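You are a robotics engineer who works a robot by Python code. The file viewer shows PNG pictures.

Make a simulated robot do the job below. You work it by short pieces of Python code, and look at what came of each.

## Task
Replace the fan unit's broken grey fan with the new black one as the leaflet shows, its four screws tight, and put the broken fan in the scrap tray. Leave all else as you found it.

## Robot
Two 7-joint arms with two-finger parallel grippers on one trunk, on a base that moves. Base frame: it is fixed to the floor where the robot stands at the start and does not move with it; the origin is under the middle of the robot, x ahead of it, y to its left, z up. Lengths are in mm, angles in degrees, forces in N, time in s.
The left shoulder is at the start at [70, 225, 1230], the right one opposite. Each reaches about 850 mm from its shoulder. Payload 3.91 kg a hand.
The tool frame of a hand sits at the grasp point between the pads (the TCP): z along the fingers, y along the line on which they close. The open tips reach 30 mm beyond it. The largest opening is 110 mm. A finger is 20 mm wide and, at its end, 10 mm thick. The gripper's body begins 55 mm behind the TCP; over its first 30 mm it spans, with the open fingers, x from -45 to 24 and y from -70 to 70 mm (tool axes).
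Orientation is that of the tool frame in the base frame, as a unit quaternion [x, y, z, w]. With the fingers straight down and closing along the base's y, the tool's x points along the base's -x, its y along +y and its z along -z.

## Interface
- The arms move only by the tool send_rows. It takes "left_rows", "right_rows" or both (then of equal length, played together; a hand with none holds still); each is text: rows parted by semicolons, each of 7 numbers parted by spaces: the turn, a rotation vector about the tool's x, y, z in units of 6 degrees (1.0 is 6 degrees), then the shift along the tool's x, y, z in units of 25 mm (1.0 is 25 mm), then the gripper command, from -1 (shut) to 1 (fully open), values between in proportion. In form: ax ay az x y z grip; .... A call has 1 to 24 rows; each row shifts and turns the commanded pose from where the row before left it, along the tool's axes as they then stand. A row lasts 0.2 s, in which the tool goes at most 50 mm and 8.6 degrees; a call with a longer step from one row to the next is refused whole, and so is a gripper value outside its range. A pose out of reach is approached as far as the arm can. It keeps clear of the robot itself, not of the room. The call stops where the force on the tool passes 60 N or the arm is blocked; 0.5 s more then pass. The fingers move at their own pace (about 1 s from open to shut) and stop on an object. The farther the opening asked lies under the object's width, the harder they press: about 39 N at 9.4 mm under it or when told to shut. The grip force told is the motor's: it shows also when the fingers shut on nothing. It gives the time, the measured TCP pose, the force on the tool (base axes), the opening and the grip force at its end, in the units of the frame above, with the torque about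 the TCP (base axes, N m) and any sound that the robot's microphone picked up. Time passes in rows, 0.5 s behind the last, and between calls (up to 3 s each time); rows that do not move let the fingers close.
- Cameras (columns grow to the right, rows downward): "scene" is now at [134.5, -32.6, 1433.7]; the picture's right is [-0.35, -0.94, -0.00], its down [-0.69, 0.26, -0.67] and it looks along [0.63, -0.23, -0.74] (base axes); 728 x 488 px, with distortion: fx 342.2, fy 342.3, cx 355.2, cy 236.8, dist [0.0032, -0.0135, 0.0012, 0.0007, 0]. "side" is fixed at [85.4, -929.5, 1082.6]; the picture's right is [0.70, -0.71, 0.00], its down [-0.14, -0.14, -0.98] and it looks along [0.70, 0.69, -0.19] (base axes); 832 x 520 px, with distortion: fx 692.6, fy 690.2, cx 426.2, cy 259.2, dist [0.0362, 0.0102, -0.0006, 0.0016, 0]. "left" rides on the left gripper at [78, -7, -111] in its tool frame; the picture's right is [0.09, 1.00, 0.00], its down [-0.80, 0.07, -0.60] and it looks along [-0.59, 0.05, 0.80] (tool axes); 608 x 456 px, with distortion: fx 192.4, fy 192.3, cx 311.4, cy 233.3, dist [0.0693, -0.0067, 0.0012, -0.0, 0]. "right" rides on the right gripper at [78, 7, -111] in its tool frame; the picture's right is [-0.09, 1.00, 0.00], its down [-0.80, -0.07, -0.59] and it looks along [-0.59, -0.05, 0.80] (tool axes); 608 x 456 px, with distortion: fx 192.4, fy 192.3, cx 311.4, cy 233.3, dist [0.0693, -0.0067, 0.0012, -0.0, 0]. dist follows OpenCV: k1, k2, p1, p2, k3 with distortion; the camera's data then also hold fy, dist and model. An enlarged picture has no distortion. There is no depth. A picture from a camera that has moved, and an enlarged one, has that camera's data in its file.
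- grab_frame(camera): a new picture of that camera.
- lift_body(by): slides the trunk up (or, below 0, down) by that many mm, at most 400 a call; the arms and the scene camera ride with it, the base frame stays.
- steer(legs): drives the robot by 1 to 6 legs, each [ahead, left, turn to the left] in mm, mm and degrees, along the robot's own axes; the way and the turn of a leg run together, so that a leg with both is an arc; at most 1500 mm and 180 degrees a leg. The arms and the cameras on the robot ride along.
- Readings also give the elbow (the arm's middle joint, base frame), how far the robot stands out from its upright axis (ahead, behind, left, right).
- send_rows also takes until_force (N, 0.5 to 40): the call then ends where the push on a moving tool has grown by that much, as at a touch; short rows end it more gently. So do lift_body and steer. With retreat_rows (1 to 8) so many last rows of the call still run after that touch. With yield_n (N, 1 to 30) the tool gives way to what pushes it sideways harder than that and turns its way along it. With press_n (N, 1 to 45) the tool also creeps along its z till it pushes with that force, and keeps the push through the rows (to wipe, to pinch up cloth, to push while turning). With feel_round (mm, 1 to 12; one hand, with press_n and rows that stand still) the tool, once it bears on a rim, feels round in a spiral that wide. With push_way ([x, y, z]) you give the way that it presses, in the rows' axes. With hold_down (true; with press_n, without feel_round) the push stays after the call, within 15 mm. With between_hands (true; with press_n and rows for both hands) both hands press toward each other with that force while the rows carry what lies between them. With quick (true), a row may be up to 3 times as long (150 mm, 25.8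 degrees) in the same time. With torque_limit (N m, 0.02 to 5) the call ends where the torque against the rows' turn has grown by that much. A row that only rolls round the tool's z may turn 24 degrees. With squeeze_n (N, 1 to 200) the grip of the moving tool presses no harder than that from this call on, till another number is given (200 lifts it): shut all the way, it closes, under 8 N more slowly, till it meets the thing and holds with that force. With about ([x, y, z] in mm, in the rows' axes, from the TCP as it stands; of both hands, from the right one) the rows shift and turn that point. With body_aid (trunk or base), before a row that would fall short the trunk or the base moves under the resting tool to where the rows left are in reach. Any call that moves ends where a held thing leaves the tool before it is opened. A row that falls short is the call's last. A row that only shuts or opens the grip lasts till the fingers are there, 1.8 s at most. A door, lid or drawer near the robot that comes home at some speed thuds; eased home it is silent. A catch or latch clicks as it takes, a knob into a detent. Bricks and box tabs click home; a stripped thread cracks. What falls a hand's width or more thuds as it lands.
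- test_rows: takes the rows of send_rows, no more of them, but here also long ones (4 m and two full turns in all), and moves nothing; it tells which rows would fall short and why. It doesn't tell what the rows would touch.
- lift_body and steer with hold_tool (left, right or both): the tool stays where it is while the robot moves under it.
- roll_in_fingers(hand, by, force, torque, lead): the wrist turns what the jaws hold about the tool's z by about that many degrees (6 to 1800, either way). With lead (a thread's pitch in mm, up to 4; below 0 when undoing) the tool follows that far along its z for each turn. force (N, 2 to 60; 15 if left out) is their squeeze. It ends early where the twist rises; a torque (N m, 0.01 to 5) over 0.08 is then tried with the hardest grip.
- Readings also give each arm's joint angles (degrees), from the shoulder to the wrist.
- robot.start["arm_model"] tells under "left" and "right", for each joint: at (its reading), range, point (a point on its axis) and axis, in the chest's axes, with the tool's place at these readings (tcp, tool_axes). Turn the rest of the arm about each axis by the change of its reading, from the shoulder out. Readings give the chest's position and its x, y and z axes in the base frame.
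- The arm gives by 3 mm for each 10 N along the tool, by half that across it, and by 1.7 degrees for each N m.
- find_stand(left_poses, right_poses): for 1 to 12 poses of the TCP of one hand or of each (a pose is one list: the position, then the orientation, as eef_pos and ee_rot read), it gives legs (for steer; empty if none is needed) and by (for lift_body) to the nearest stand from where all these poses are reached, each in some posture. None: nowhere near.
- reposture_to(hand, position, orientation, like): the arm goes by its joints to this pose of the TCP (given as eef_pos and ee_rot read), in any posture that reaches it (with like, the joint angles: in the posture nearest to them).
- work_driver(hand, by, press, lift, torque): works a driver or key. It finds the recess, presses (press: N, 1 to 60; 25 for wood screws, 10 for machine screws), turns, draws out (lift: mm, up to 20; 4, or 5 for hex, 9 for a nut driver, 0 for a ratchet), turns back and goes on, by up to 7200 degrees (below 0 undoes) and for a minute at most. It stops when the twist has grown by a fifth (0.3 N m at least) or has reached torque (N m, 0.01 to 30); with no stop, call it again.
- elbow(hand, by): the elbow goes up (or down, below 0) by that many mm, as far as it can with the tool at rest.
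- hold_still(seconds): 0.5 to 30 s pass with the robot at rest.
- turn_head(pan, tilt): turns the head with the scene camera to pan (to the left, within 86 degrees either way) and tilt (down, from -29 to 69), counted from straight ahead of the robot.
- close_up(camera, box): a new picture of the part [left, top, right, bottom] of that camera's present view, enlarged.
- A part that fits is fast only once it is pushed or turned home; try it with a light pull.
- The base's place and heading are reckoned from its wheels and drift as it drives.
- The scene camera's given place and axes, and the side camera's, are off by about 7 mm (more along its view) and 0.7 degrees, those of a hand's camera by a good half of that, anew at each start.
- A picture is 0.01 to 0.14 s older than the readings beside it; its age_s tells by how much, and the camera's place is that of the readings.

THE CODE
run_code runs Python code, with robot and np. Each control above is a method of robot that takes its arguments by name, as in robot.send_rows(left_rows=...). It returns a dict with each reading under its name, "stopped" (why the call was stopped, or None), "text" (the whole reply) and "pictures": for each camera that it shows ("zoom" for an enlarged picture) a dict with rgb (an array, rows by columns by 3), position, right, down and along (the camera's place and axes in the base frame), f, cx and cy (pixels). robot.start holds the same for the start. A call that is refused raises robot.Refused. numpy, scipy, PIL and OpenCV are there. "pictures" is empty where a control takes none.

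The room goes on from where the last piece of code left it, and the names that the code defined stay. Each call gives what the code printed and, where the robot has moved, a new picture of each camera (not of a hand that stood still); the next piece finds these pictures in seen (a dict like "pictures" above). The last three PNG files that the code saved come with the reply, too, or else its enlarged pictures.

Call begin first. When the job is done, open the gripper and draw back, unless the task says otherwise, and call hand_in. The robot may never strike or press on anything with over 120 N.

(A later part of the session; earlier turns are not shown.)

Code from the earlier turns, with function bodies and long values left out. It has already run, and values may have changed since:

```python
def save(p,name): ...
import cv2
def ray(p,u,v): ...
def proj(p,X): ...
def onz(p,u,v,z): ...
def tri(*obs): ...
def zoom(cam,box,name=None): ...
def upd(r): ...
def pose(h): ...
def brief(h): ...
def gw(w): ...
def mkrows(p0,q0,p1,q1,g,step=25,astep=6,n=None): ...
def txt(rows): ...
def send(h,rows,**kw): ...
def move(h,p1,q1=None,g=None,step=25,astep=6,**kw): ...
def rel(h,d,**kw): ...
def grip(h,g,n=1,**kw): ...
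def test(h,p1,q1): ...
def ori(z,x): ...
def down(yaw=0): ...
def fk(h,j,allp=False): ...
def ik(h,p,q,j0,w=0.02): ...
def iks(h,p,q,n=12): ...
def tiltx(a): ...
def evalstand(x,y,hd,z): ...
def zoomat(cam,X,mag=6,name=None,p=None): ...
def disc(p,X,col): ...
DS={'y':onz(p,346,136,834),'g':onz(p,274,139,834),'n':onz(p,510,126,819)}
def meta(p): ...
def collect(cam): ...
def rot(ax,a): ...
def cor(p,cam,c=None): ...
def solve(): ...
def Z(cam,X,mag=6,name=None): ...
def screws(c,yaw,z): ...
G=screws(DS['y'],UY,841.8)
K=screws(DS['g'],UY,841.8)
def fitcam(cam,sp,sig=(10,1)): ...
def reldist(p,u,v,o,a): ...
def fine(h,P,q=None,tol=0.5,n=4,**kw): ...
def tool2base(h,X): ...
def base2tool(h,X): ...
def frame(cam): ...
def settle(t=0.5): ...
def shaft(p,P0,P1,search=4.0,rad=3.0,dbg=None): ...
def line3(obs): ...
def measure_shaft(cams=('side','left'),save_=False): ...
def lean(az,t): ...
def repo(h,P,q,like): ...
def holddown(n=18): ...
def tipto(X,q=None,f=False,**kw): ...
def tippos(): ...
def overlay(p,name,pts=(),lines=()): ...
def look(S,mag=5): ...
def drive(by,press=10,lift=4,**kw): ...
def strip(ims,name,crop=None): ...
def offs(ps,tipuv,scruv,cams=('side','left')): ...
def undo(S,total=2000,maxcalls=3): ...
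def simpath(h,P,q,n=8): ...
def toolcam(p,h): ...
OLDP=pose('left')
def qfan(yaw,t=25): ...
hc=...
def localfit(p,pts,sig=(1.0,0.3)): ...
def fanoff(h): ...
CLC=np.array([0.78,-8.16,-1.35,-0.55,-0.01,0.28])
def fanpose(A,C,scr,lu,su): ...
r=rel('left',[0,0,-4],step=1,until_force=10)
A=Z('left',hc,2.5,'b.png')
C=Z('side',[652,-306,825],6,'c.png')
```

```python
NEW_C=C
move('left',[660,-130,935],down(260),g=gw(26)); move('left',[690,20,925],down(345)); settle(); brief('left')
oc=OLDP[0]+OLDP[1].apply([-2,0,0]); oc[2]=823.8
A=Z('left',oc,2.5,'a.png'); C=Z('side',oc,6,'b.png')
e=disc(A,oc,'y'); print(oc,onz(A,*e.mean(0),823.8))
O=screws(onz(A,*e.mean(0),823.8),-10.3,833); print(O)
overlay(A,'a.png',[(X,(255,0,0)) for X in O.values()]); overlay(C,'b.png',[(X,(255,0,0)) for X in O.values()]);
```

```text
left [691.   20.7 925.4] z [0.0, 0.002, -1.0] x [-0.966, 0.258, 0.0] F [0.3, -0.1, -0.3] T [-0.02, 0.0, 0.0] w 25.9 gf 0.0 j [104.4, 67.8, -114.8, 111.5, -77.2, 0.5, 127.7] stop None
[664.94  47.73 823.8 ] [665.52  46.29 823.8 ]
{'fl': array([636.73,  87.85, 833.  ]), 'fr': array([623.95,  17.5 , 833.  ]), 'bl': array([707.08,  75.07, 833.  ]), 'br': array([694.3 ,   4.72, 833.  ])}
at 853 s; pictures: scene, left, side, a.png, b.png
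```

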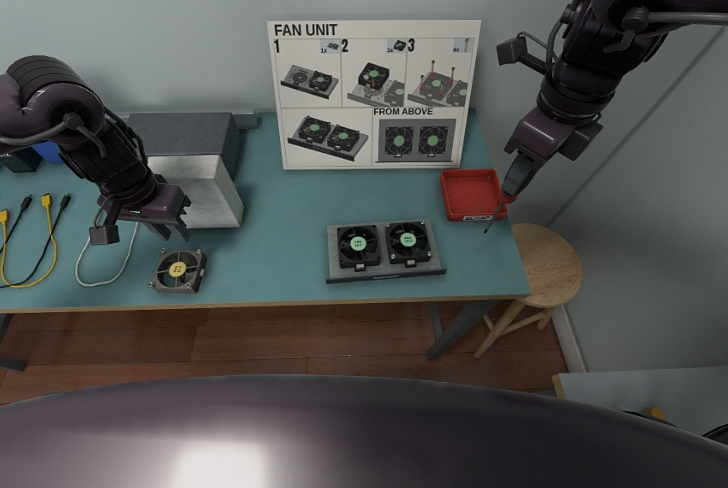

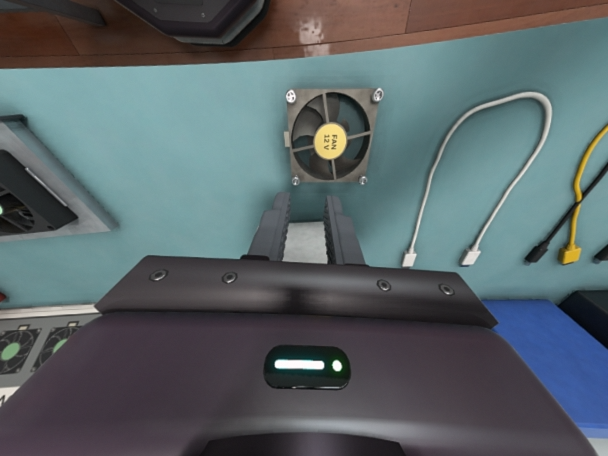

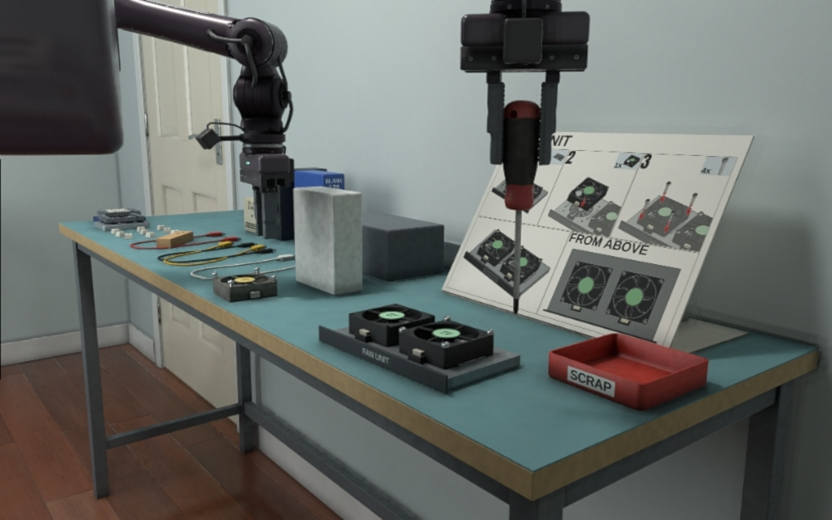

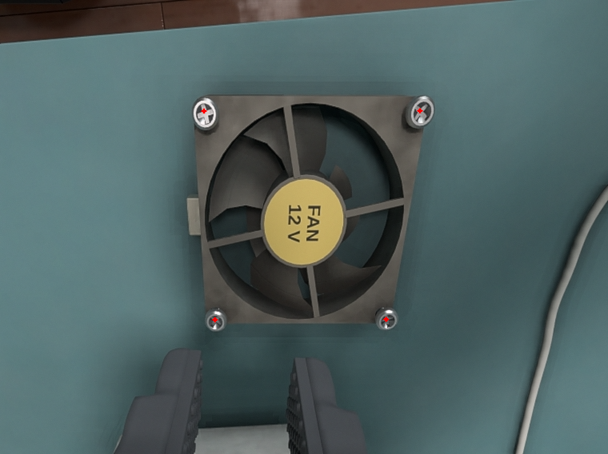

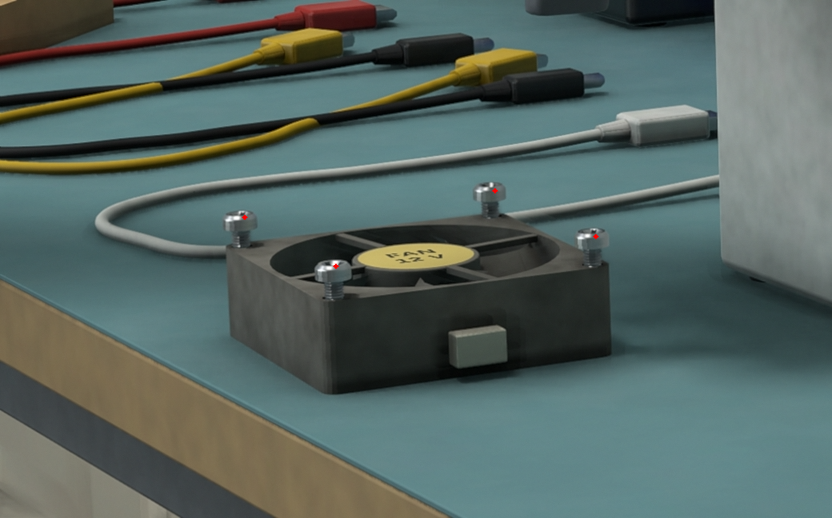

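```python
qK=down(345)
def over_screw(k):
    X=O[k]; move('left',[X[0],X[1],885],qK,g=gw(20)); fine('left',[X[0],X[1],870],qK); settle()
    r=rel('left',[0,0,856.8-pose('left')[0][2]],step=3,until_force=3); settle(); brief('left')
    A=Z('left',X,6,'a.png'); C=Z('side',X,6,'b.png'); At=toolcam(A,'left')
    print('head top centre should be at',proj(At,[0,0,23]))
    return A,C
A,C=over_screw('fr')
```

```text
left [623.8  19.2 857.1] z [-0.002, -0.002, -1.0] x [-0.966, 0.26, 0.002] F [-0.2, 0.4, -0.4] T [-0.01, -0.01, -0.04] w 20.1 gf 0.1 j [95.2, 72.7, -119.3, 119.9, -67.8, -10.6, 129.8] stop None
head top centre should be at [313.91 233.14]
at 859 s; pictures: scene, left, side, a.png, b.png
```

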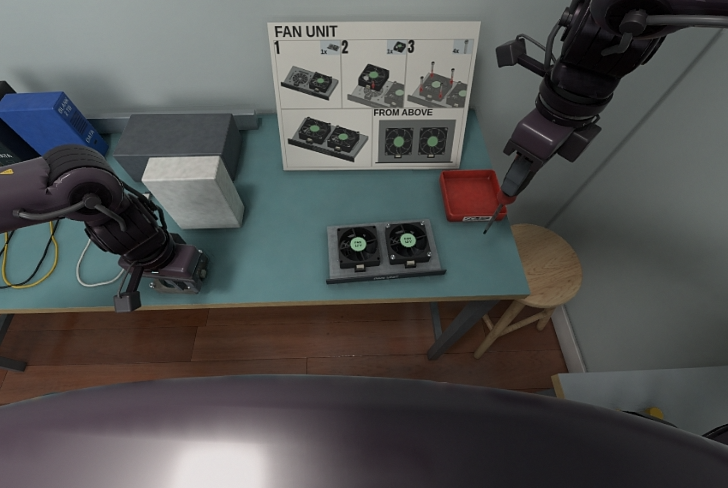

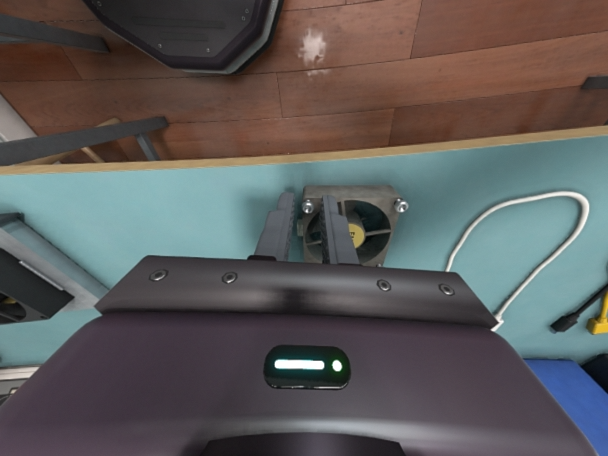

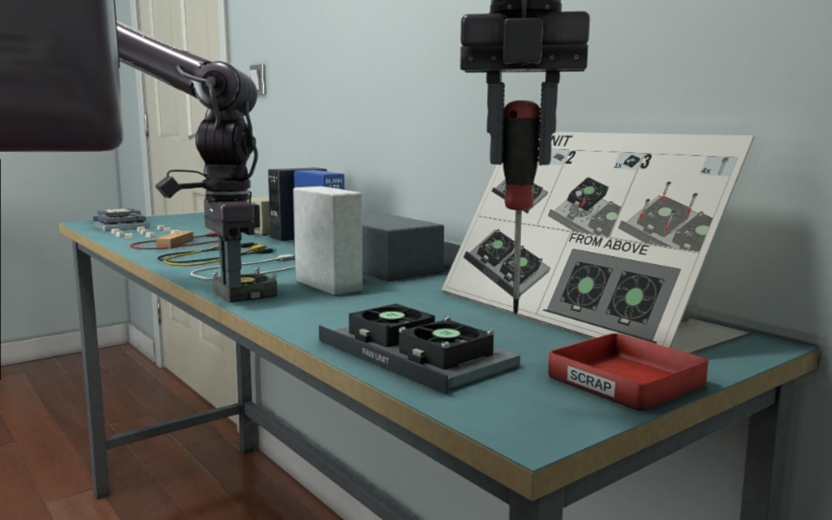

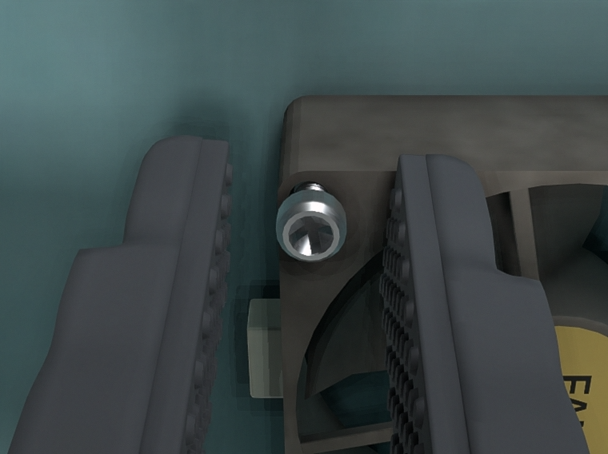

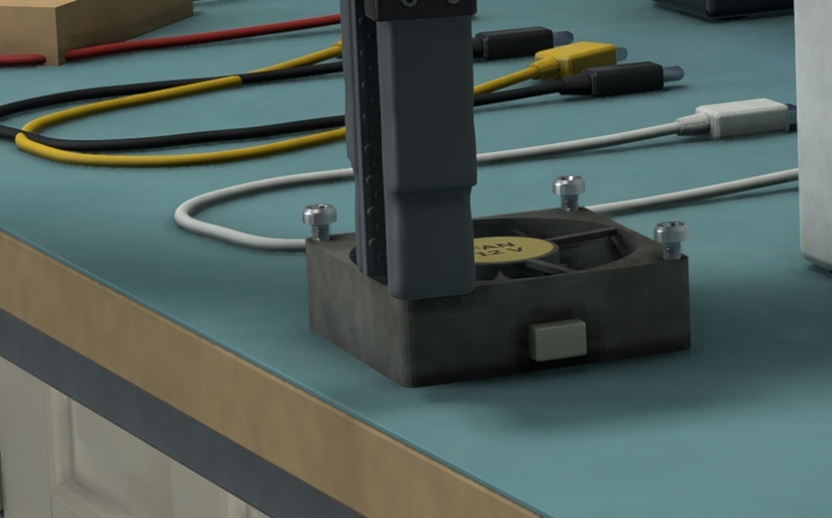

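```python
def pull_screw():
    grip('left',-1,squeeze_n=6); grip('left',-1,squeeze_n=25); settle(); brief('left')
    rel('left',[0,0,14],step=2); C1=Z('side',oc+[0,0,15],6)
    rel('left',[0,0,24],step=3); settle(); brief('left'); C2=Z('side',oc+[0,0,15],6)
    strip([C1['rgb'],C2['rgb']],'b.png',(150,60,700,480))
    return Z('left',tool2base('left',[0,0,40]),6,'a.png')
A=pull_screw()
```

```text
left [623.8  19.2 857.1] z [0.002, 0.002, -1.0] x [-0.966, 0.258, -0.002] F [0.2, -0.3, 0.6] T [-0.03, 0.02, -0.02] w 7.9 gf 22.1 j [95.0, 72.8, -119.1, 120.1, -67.7, -11.0, 130.0] stop None
left [625.5  18.1 895.3] z [0.002, 0.002, -1.0] x [-0.966, 0.258, -0.002] F [-0.5, 0.1, -0.1] T [0.01, 0.04, 0.05] w 7.9 gf 21.7 j [98.9, 75.1, -115.5, 123.3, -74.4, -7.6, 131.9] stop None
at 866 s; pictures: scene, left, side, b.png, a.png
```

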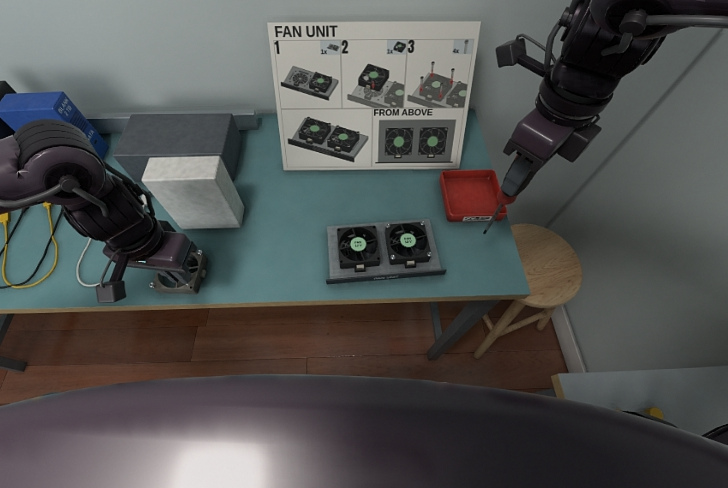

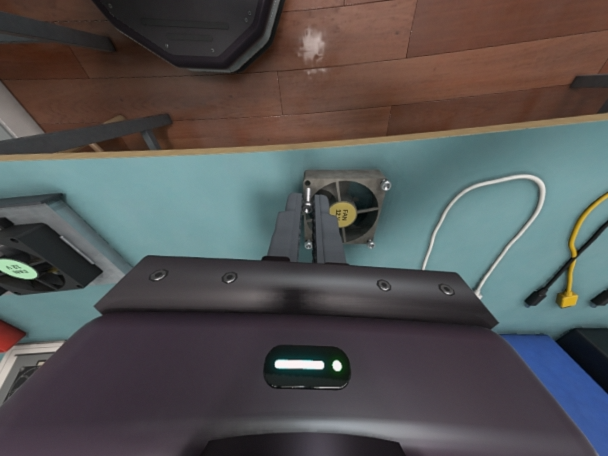

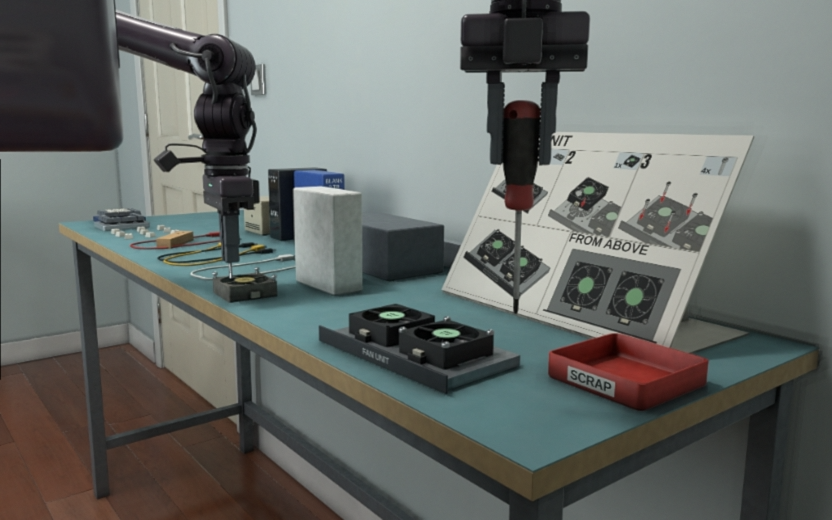

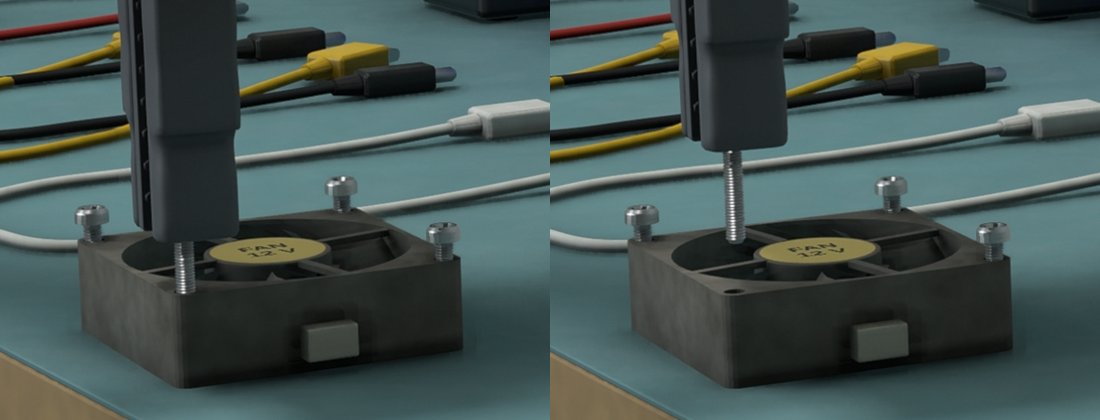

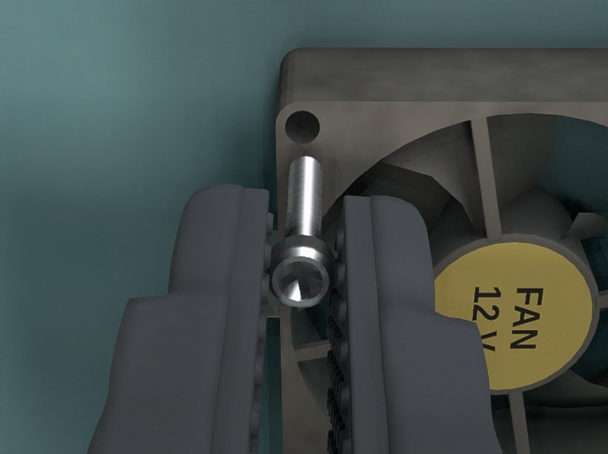

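```python
qI=down(135)
HN={k:np.r_[G[k][:2],837.7] for k in G}
def carry(k):
    X=HN[k]
    rel('left',[0,0,40]); move('left',[650,-120,940],down(255)); move('left',[650,-240,935],down(170)); move('left',[X[0],X[1],915],qI)
    fine('left',[X[0],X[1],900],qI); settle(); brief('left')
def look2(k):
    X=HN[k]; ps={'left':Z('left',X+[0,0,4],6),'side':Z('side',X+[0,0,8],6)}
    a=ps['left']['rgb'][228-100:228+100,304-100:304+100]; b=ps['side']['rgb'][260-100:260+100,416-100:416+100]
    ims=[cv2.resize(np.ascontiguousarray(i),None,fx=3,fy=3,interpolation=cv2.INTER_CUBIC) for i in(a,b)]
    ims[0]=(255*(ims[0]/255.)**0.7).astype(np.uint8); ims[1]=(255*(ims[1]/255.)**0.7).astype(np.uint8)
    strip(ims,'a.png'); return ps
def uvL(u,v): return (204+(u-1)/3,128+(v-1)/3)
def uvS(u,v): return (316+(u-600-1)/3,160+(v-1)/3)
carry('br'); ps=look2('br')
```

```text
left [ 695.1 -343.2  899.9] z [0.004, 0.0, -1.0] x [0.705, -0.709, 0.003] F [0.2, 0.6, 0.7] T [-0.04, -0.03, 0.01] w 7.9 gf 21.7 j [105.8, -2.2, -124.9, 80.7, -56.9, 20.7, -40.8] stop None
at 879 s; pictures: scene, left, side, a.png
```

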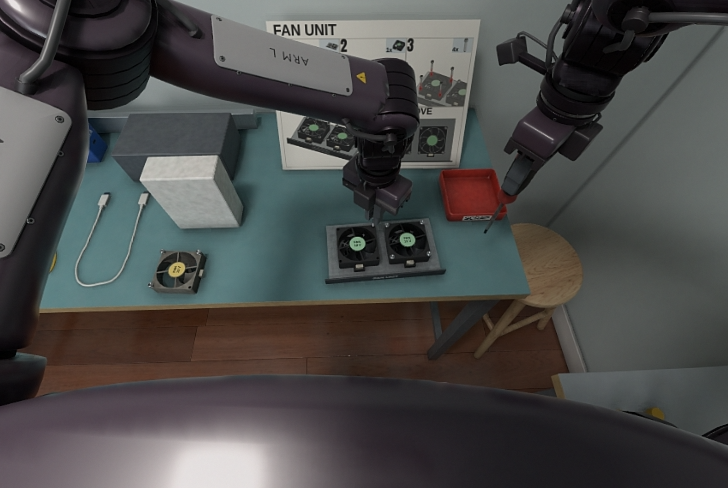

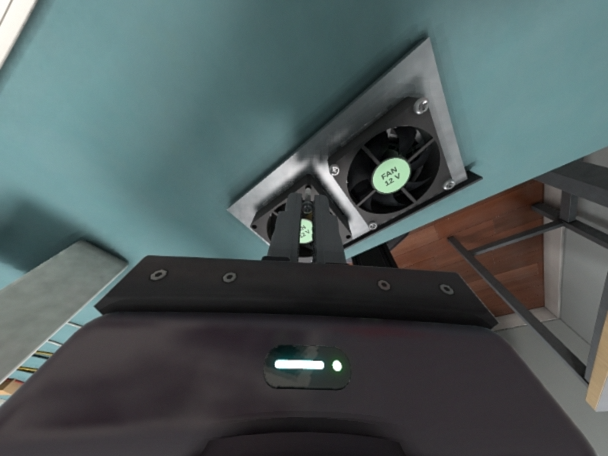

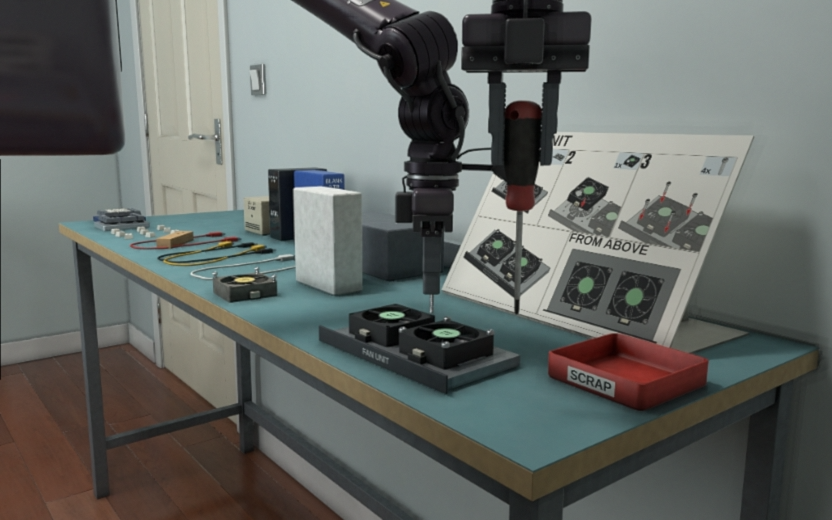

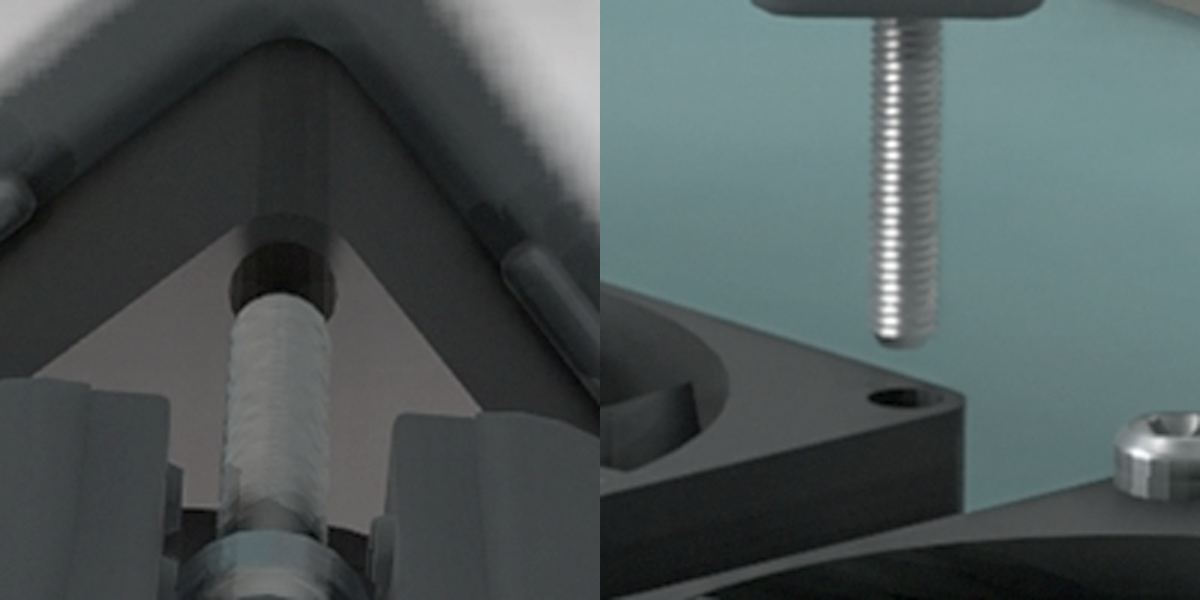

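```python
r=rel('left',[0,0,-9],step=1,until_force=2.5); settle(); brief('left'); ps=look2('br')
```

```text
left [ 696.8 -344.6  890.4] z [0.004, 0.0, -1.0] x [0.705, -0.709, 0.003] F [0.0, 0.0, -0.7] T [-0.05, 0.01, 0.02] w 7.9 gf 21.7 j [104.7, -2.7, -125.4, 79.9, -56.4, 20.1, -40.9] stop None
at 882 s; pictures: scene, left, side, a.png
```

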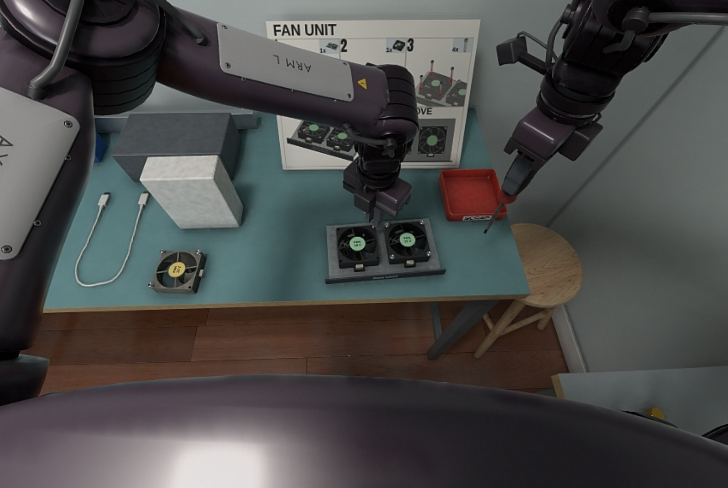

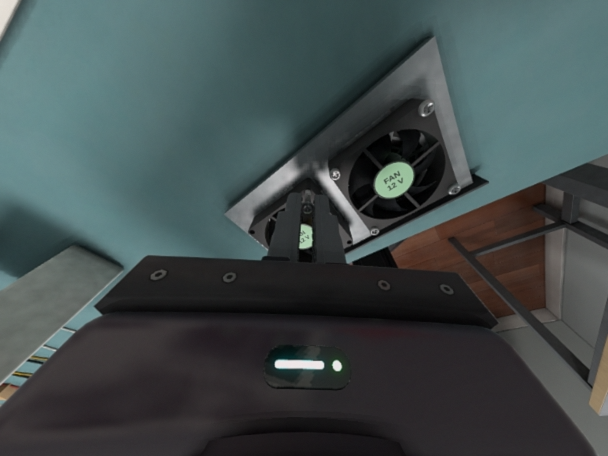

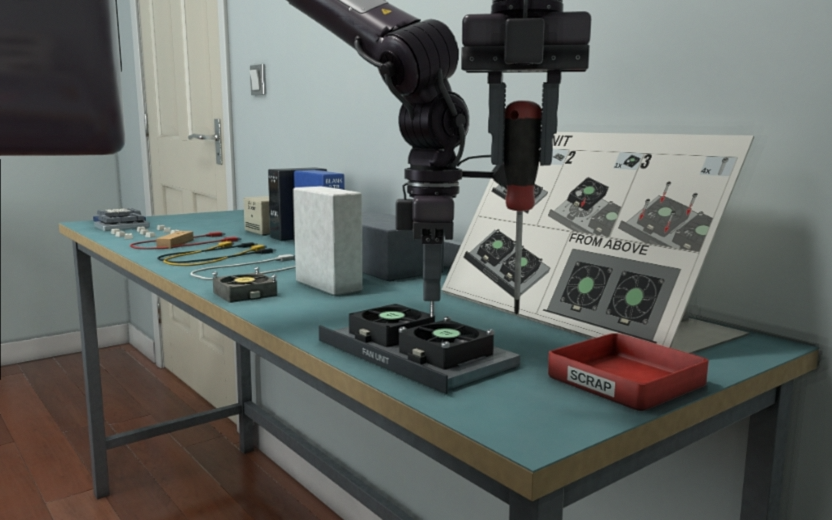

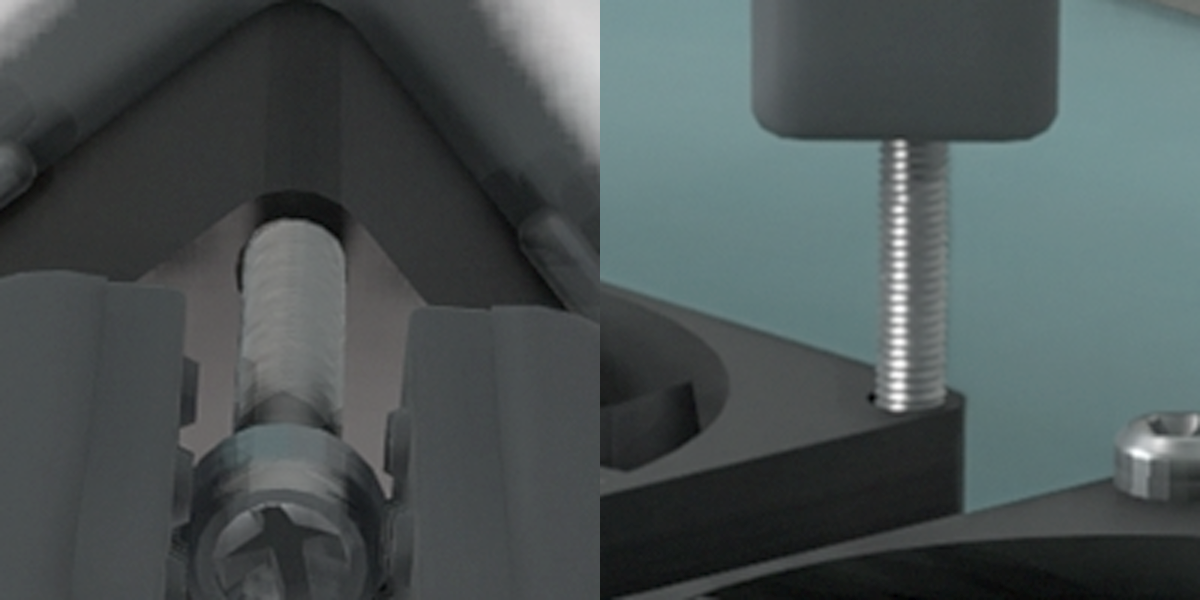

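```python
def feed(k,dx=0,dy=0):
    d=pose('left')[1].apply([dx,dy,0]); d[2]=871.3-pose('left')[0][2]
    r=rel('left',d,step=1.5,until_force=3); settle(); brief('left')
    grip('left',gw(20)); rel('left',[0,0,35],step=8)
    C=Z('side',[652,-306,835],6,'b.png'); return C
C=feed('br',-0.5,0)
```

```text
left [ 695.8 -344.6  871.1] z [0.004, 0.0, -1.0] x [0.705, -0.709, 0.003] F [0.2, -1.0, 0.0] T [0.01, -0.02, -0.02] w 7.9 gf 22.1 j [102.2, -3.5, -126.7, 78.3, -55.2, 18.8, -41.3] stop None
at 888 s; pictures: scene, left, side, b.png
```

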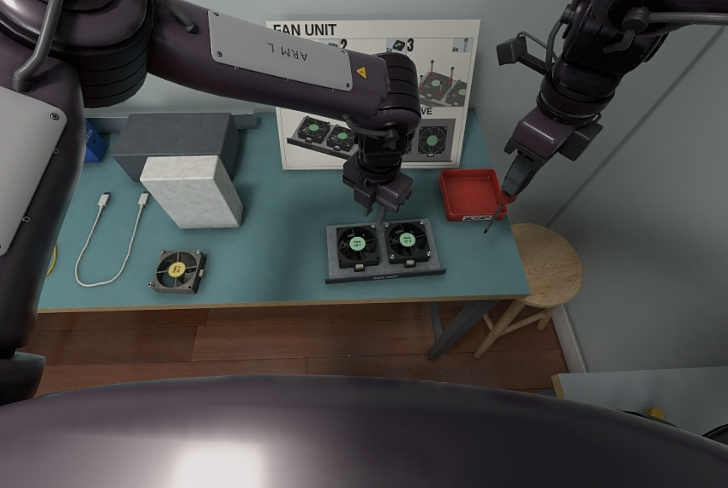

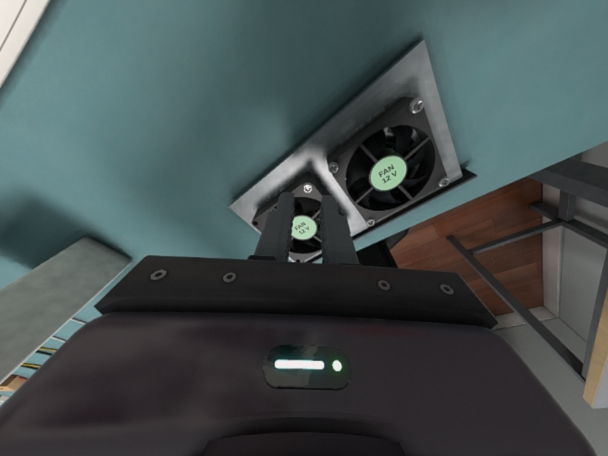

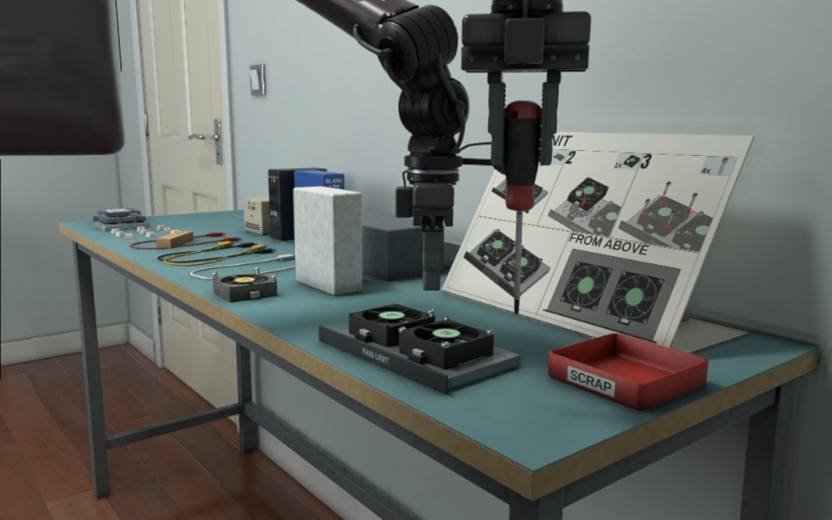

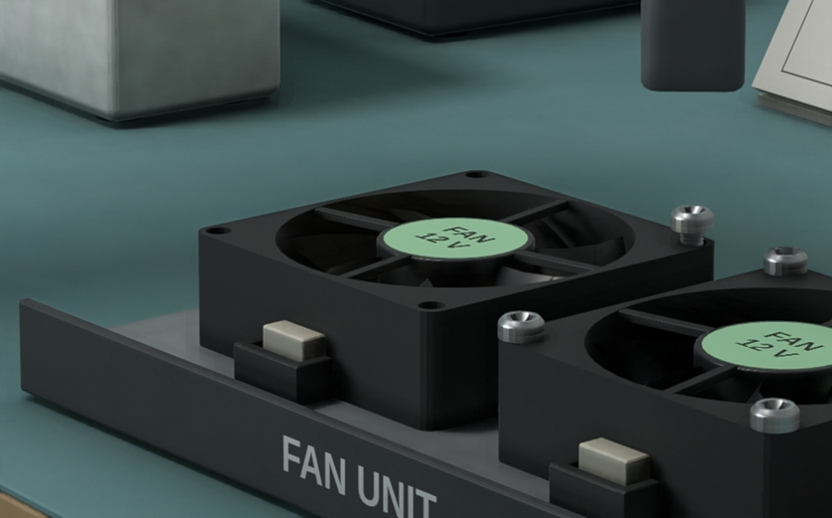

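```python
def goback():
    p=pose('left')[0]; move('left',[p[0],p[1],935]); move('left',[650,-240,940],down(170)); move('left',[650,-120,945],down(255)); move('left',[655,20,935],qK)
goback(); A,C=over_screw('fl')
```

```text
left [636.6  88.5 858.3] z [-0.009, -0.007, -1.0] x [-0.966, 0.26, 0.007] F [0.3, -0.3, -0.5] T [0.02, -0.03, 0.03] w 19.9 gf 0.0 j [97.8, 82.2, -120.8, 113.8, -68.3, -7.6, 114.8] stop None
head top centre should be at [310.89 242.69]
at 904 s; pictures: scene, left, side, a.png, b.png
```

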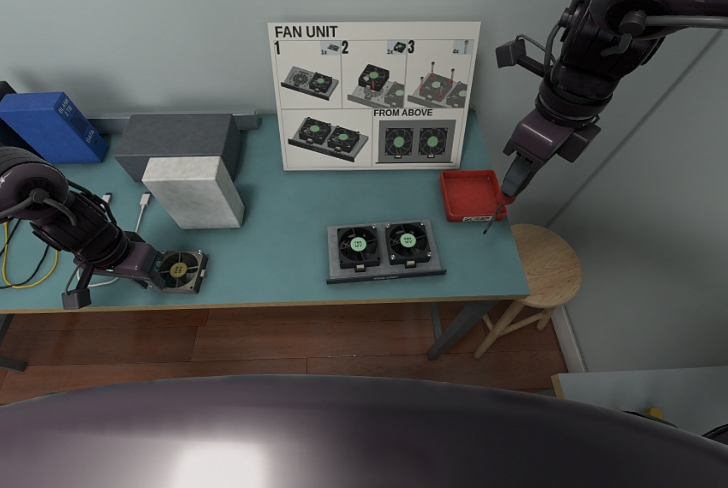

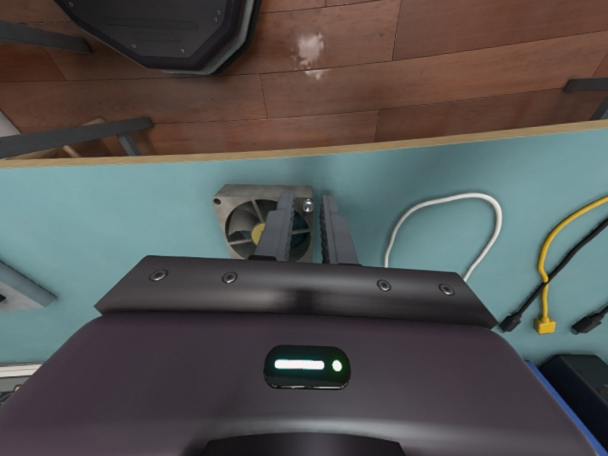

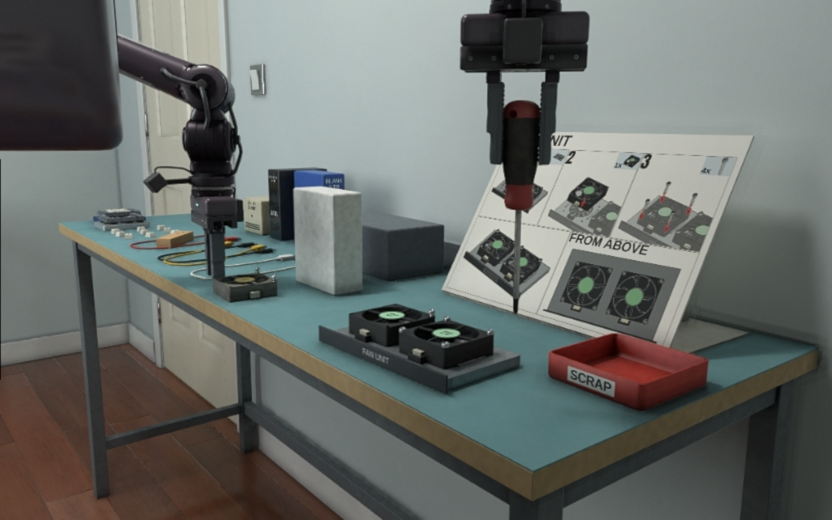

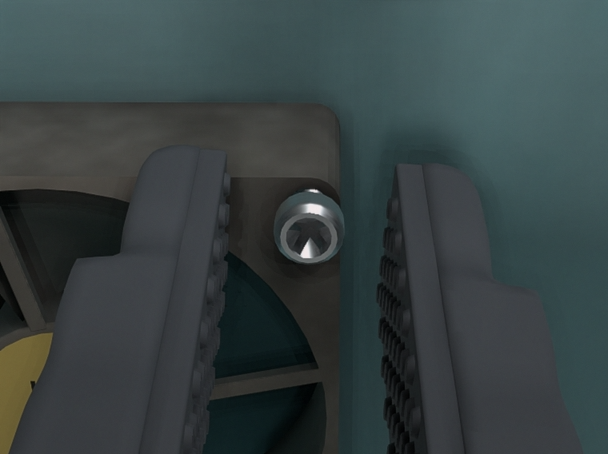

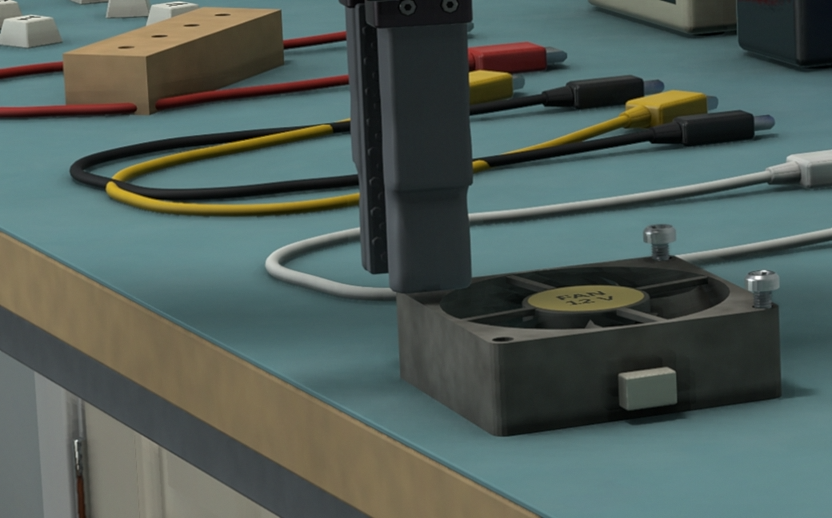

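```python
A=pull_screw()
```

```text
left [637.   87.8 857.5] z [-0.001, -0.008, -1.0] x [-0.965, 0.262, -0.001] F [0.2, -0.2, -1.3] T [0.05, 0.01, -0.03] w 8.1 gf 23.3 j [97.5, 82.5, -120.5, 114.1, -68.1, -8.0, 114.6] stop None
left [637.6  87.8 896.5] z [-0.001, -0.008, -1.0] x [-0.965, 0.262, -0.001] F [-0.1, 0.1, 0.2] T [0.01, -0.01, -0.02] w 8.1 gf 22.9 j [101.0, 85.0, -116.2, 117.0, -75.6, -5.6, 116.0] stop None
at 912 s; pictures: scene, left, side, b.png, a.png
```

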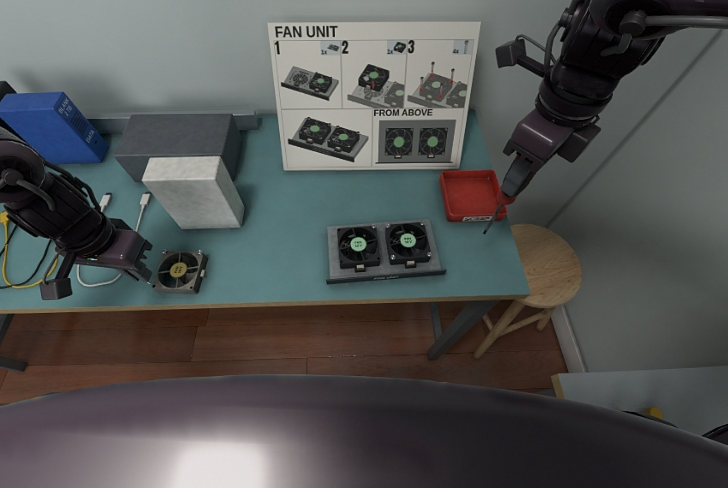

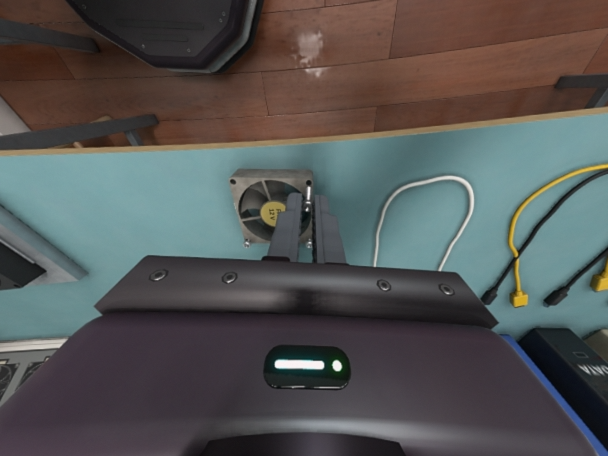

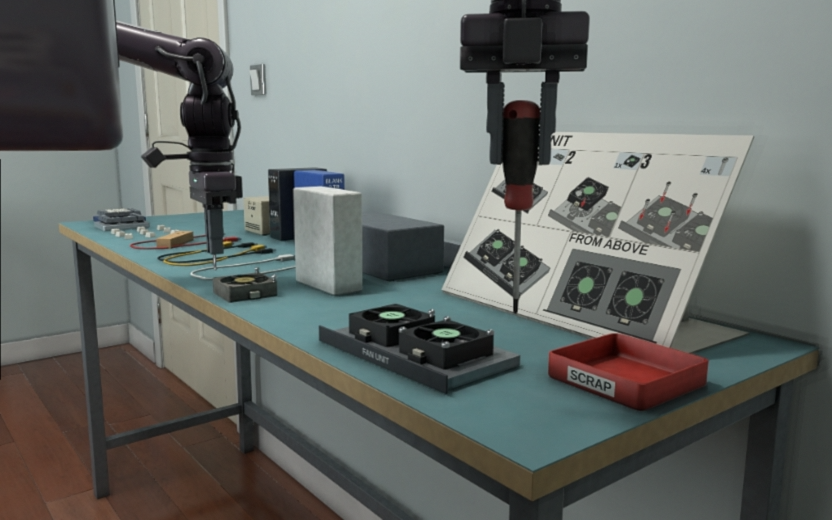

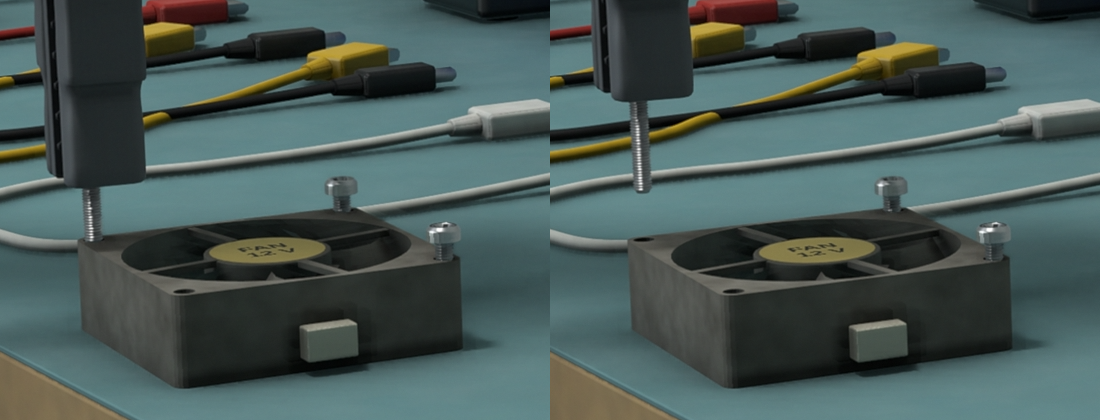

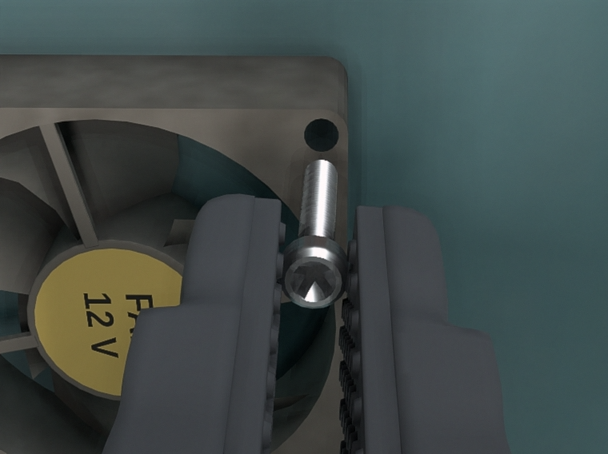

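```python
carry('fl'); ps=look2('fl')
```

```text
left [ 628.8 -268.5  899.7] z [0.003, 0.003, -1.0] x [0.708, -0.706, 0.0] F [0.3, -0.7, 0.6] T [0.04, 0.02, -0.04] w 8.1 gf 22.2 j [108.8, 11.3, -124.5, 105.9, -56.0, 9.6, -33.0] stop None
at 925 s; pictures: scene, left, side, a.png
```

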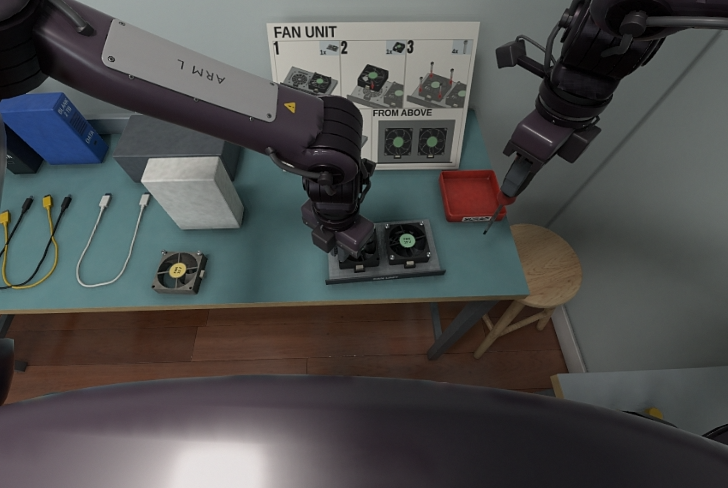

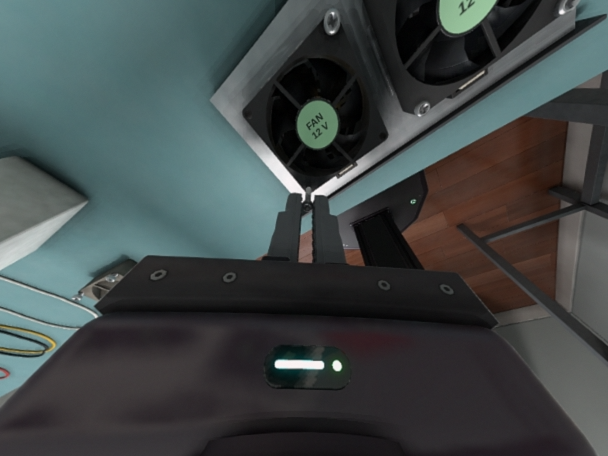

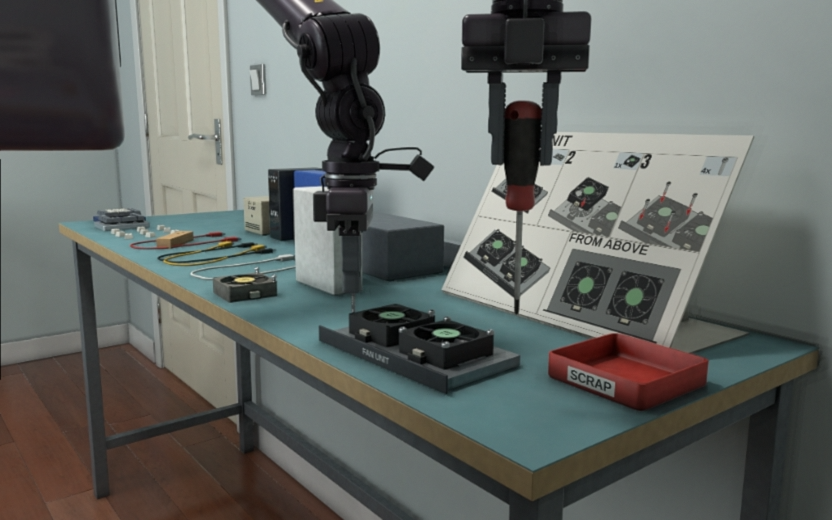

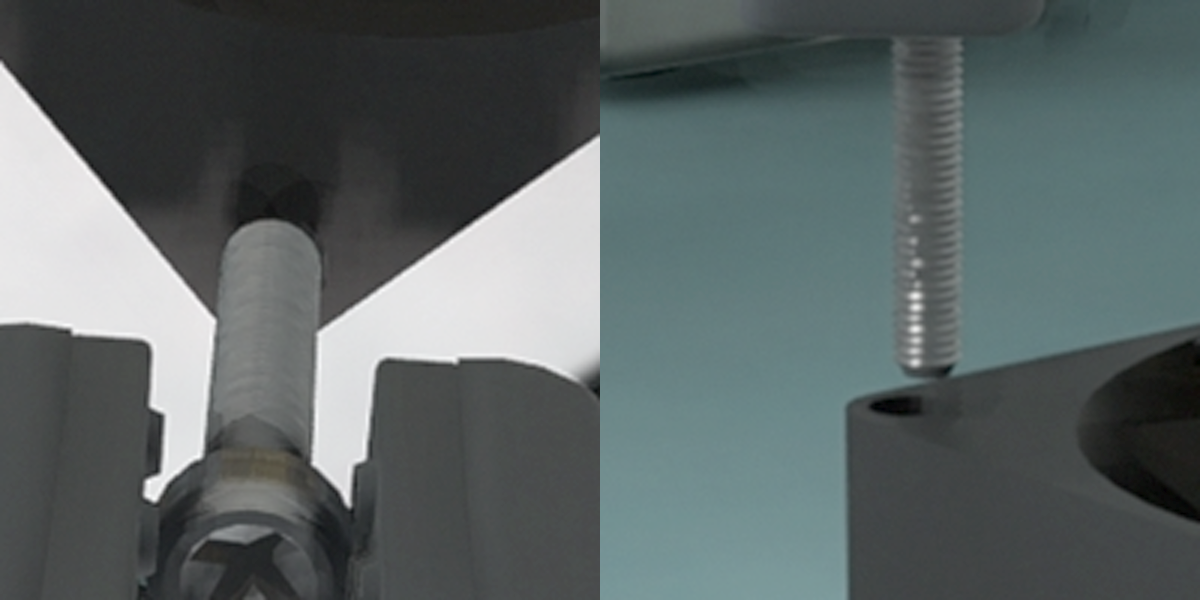

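```python
def nudge(dx,dy,dz=0):
    d=pose('left')[1].apply([dx,dy,0]); d[2]=dz; rel('left',d,until_force=3); settle()
nudge(-1.8,0.1); ps=look2('fl')
```

```text
at 926 s; pictures: scene, side, a.png
```

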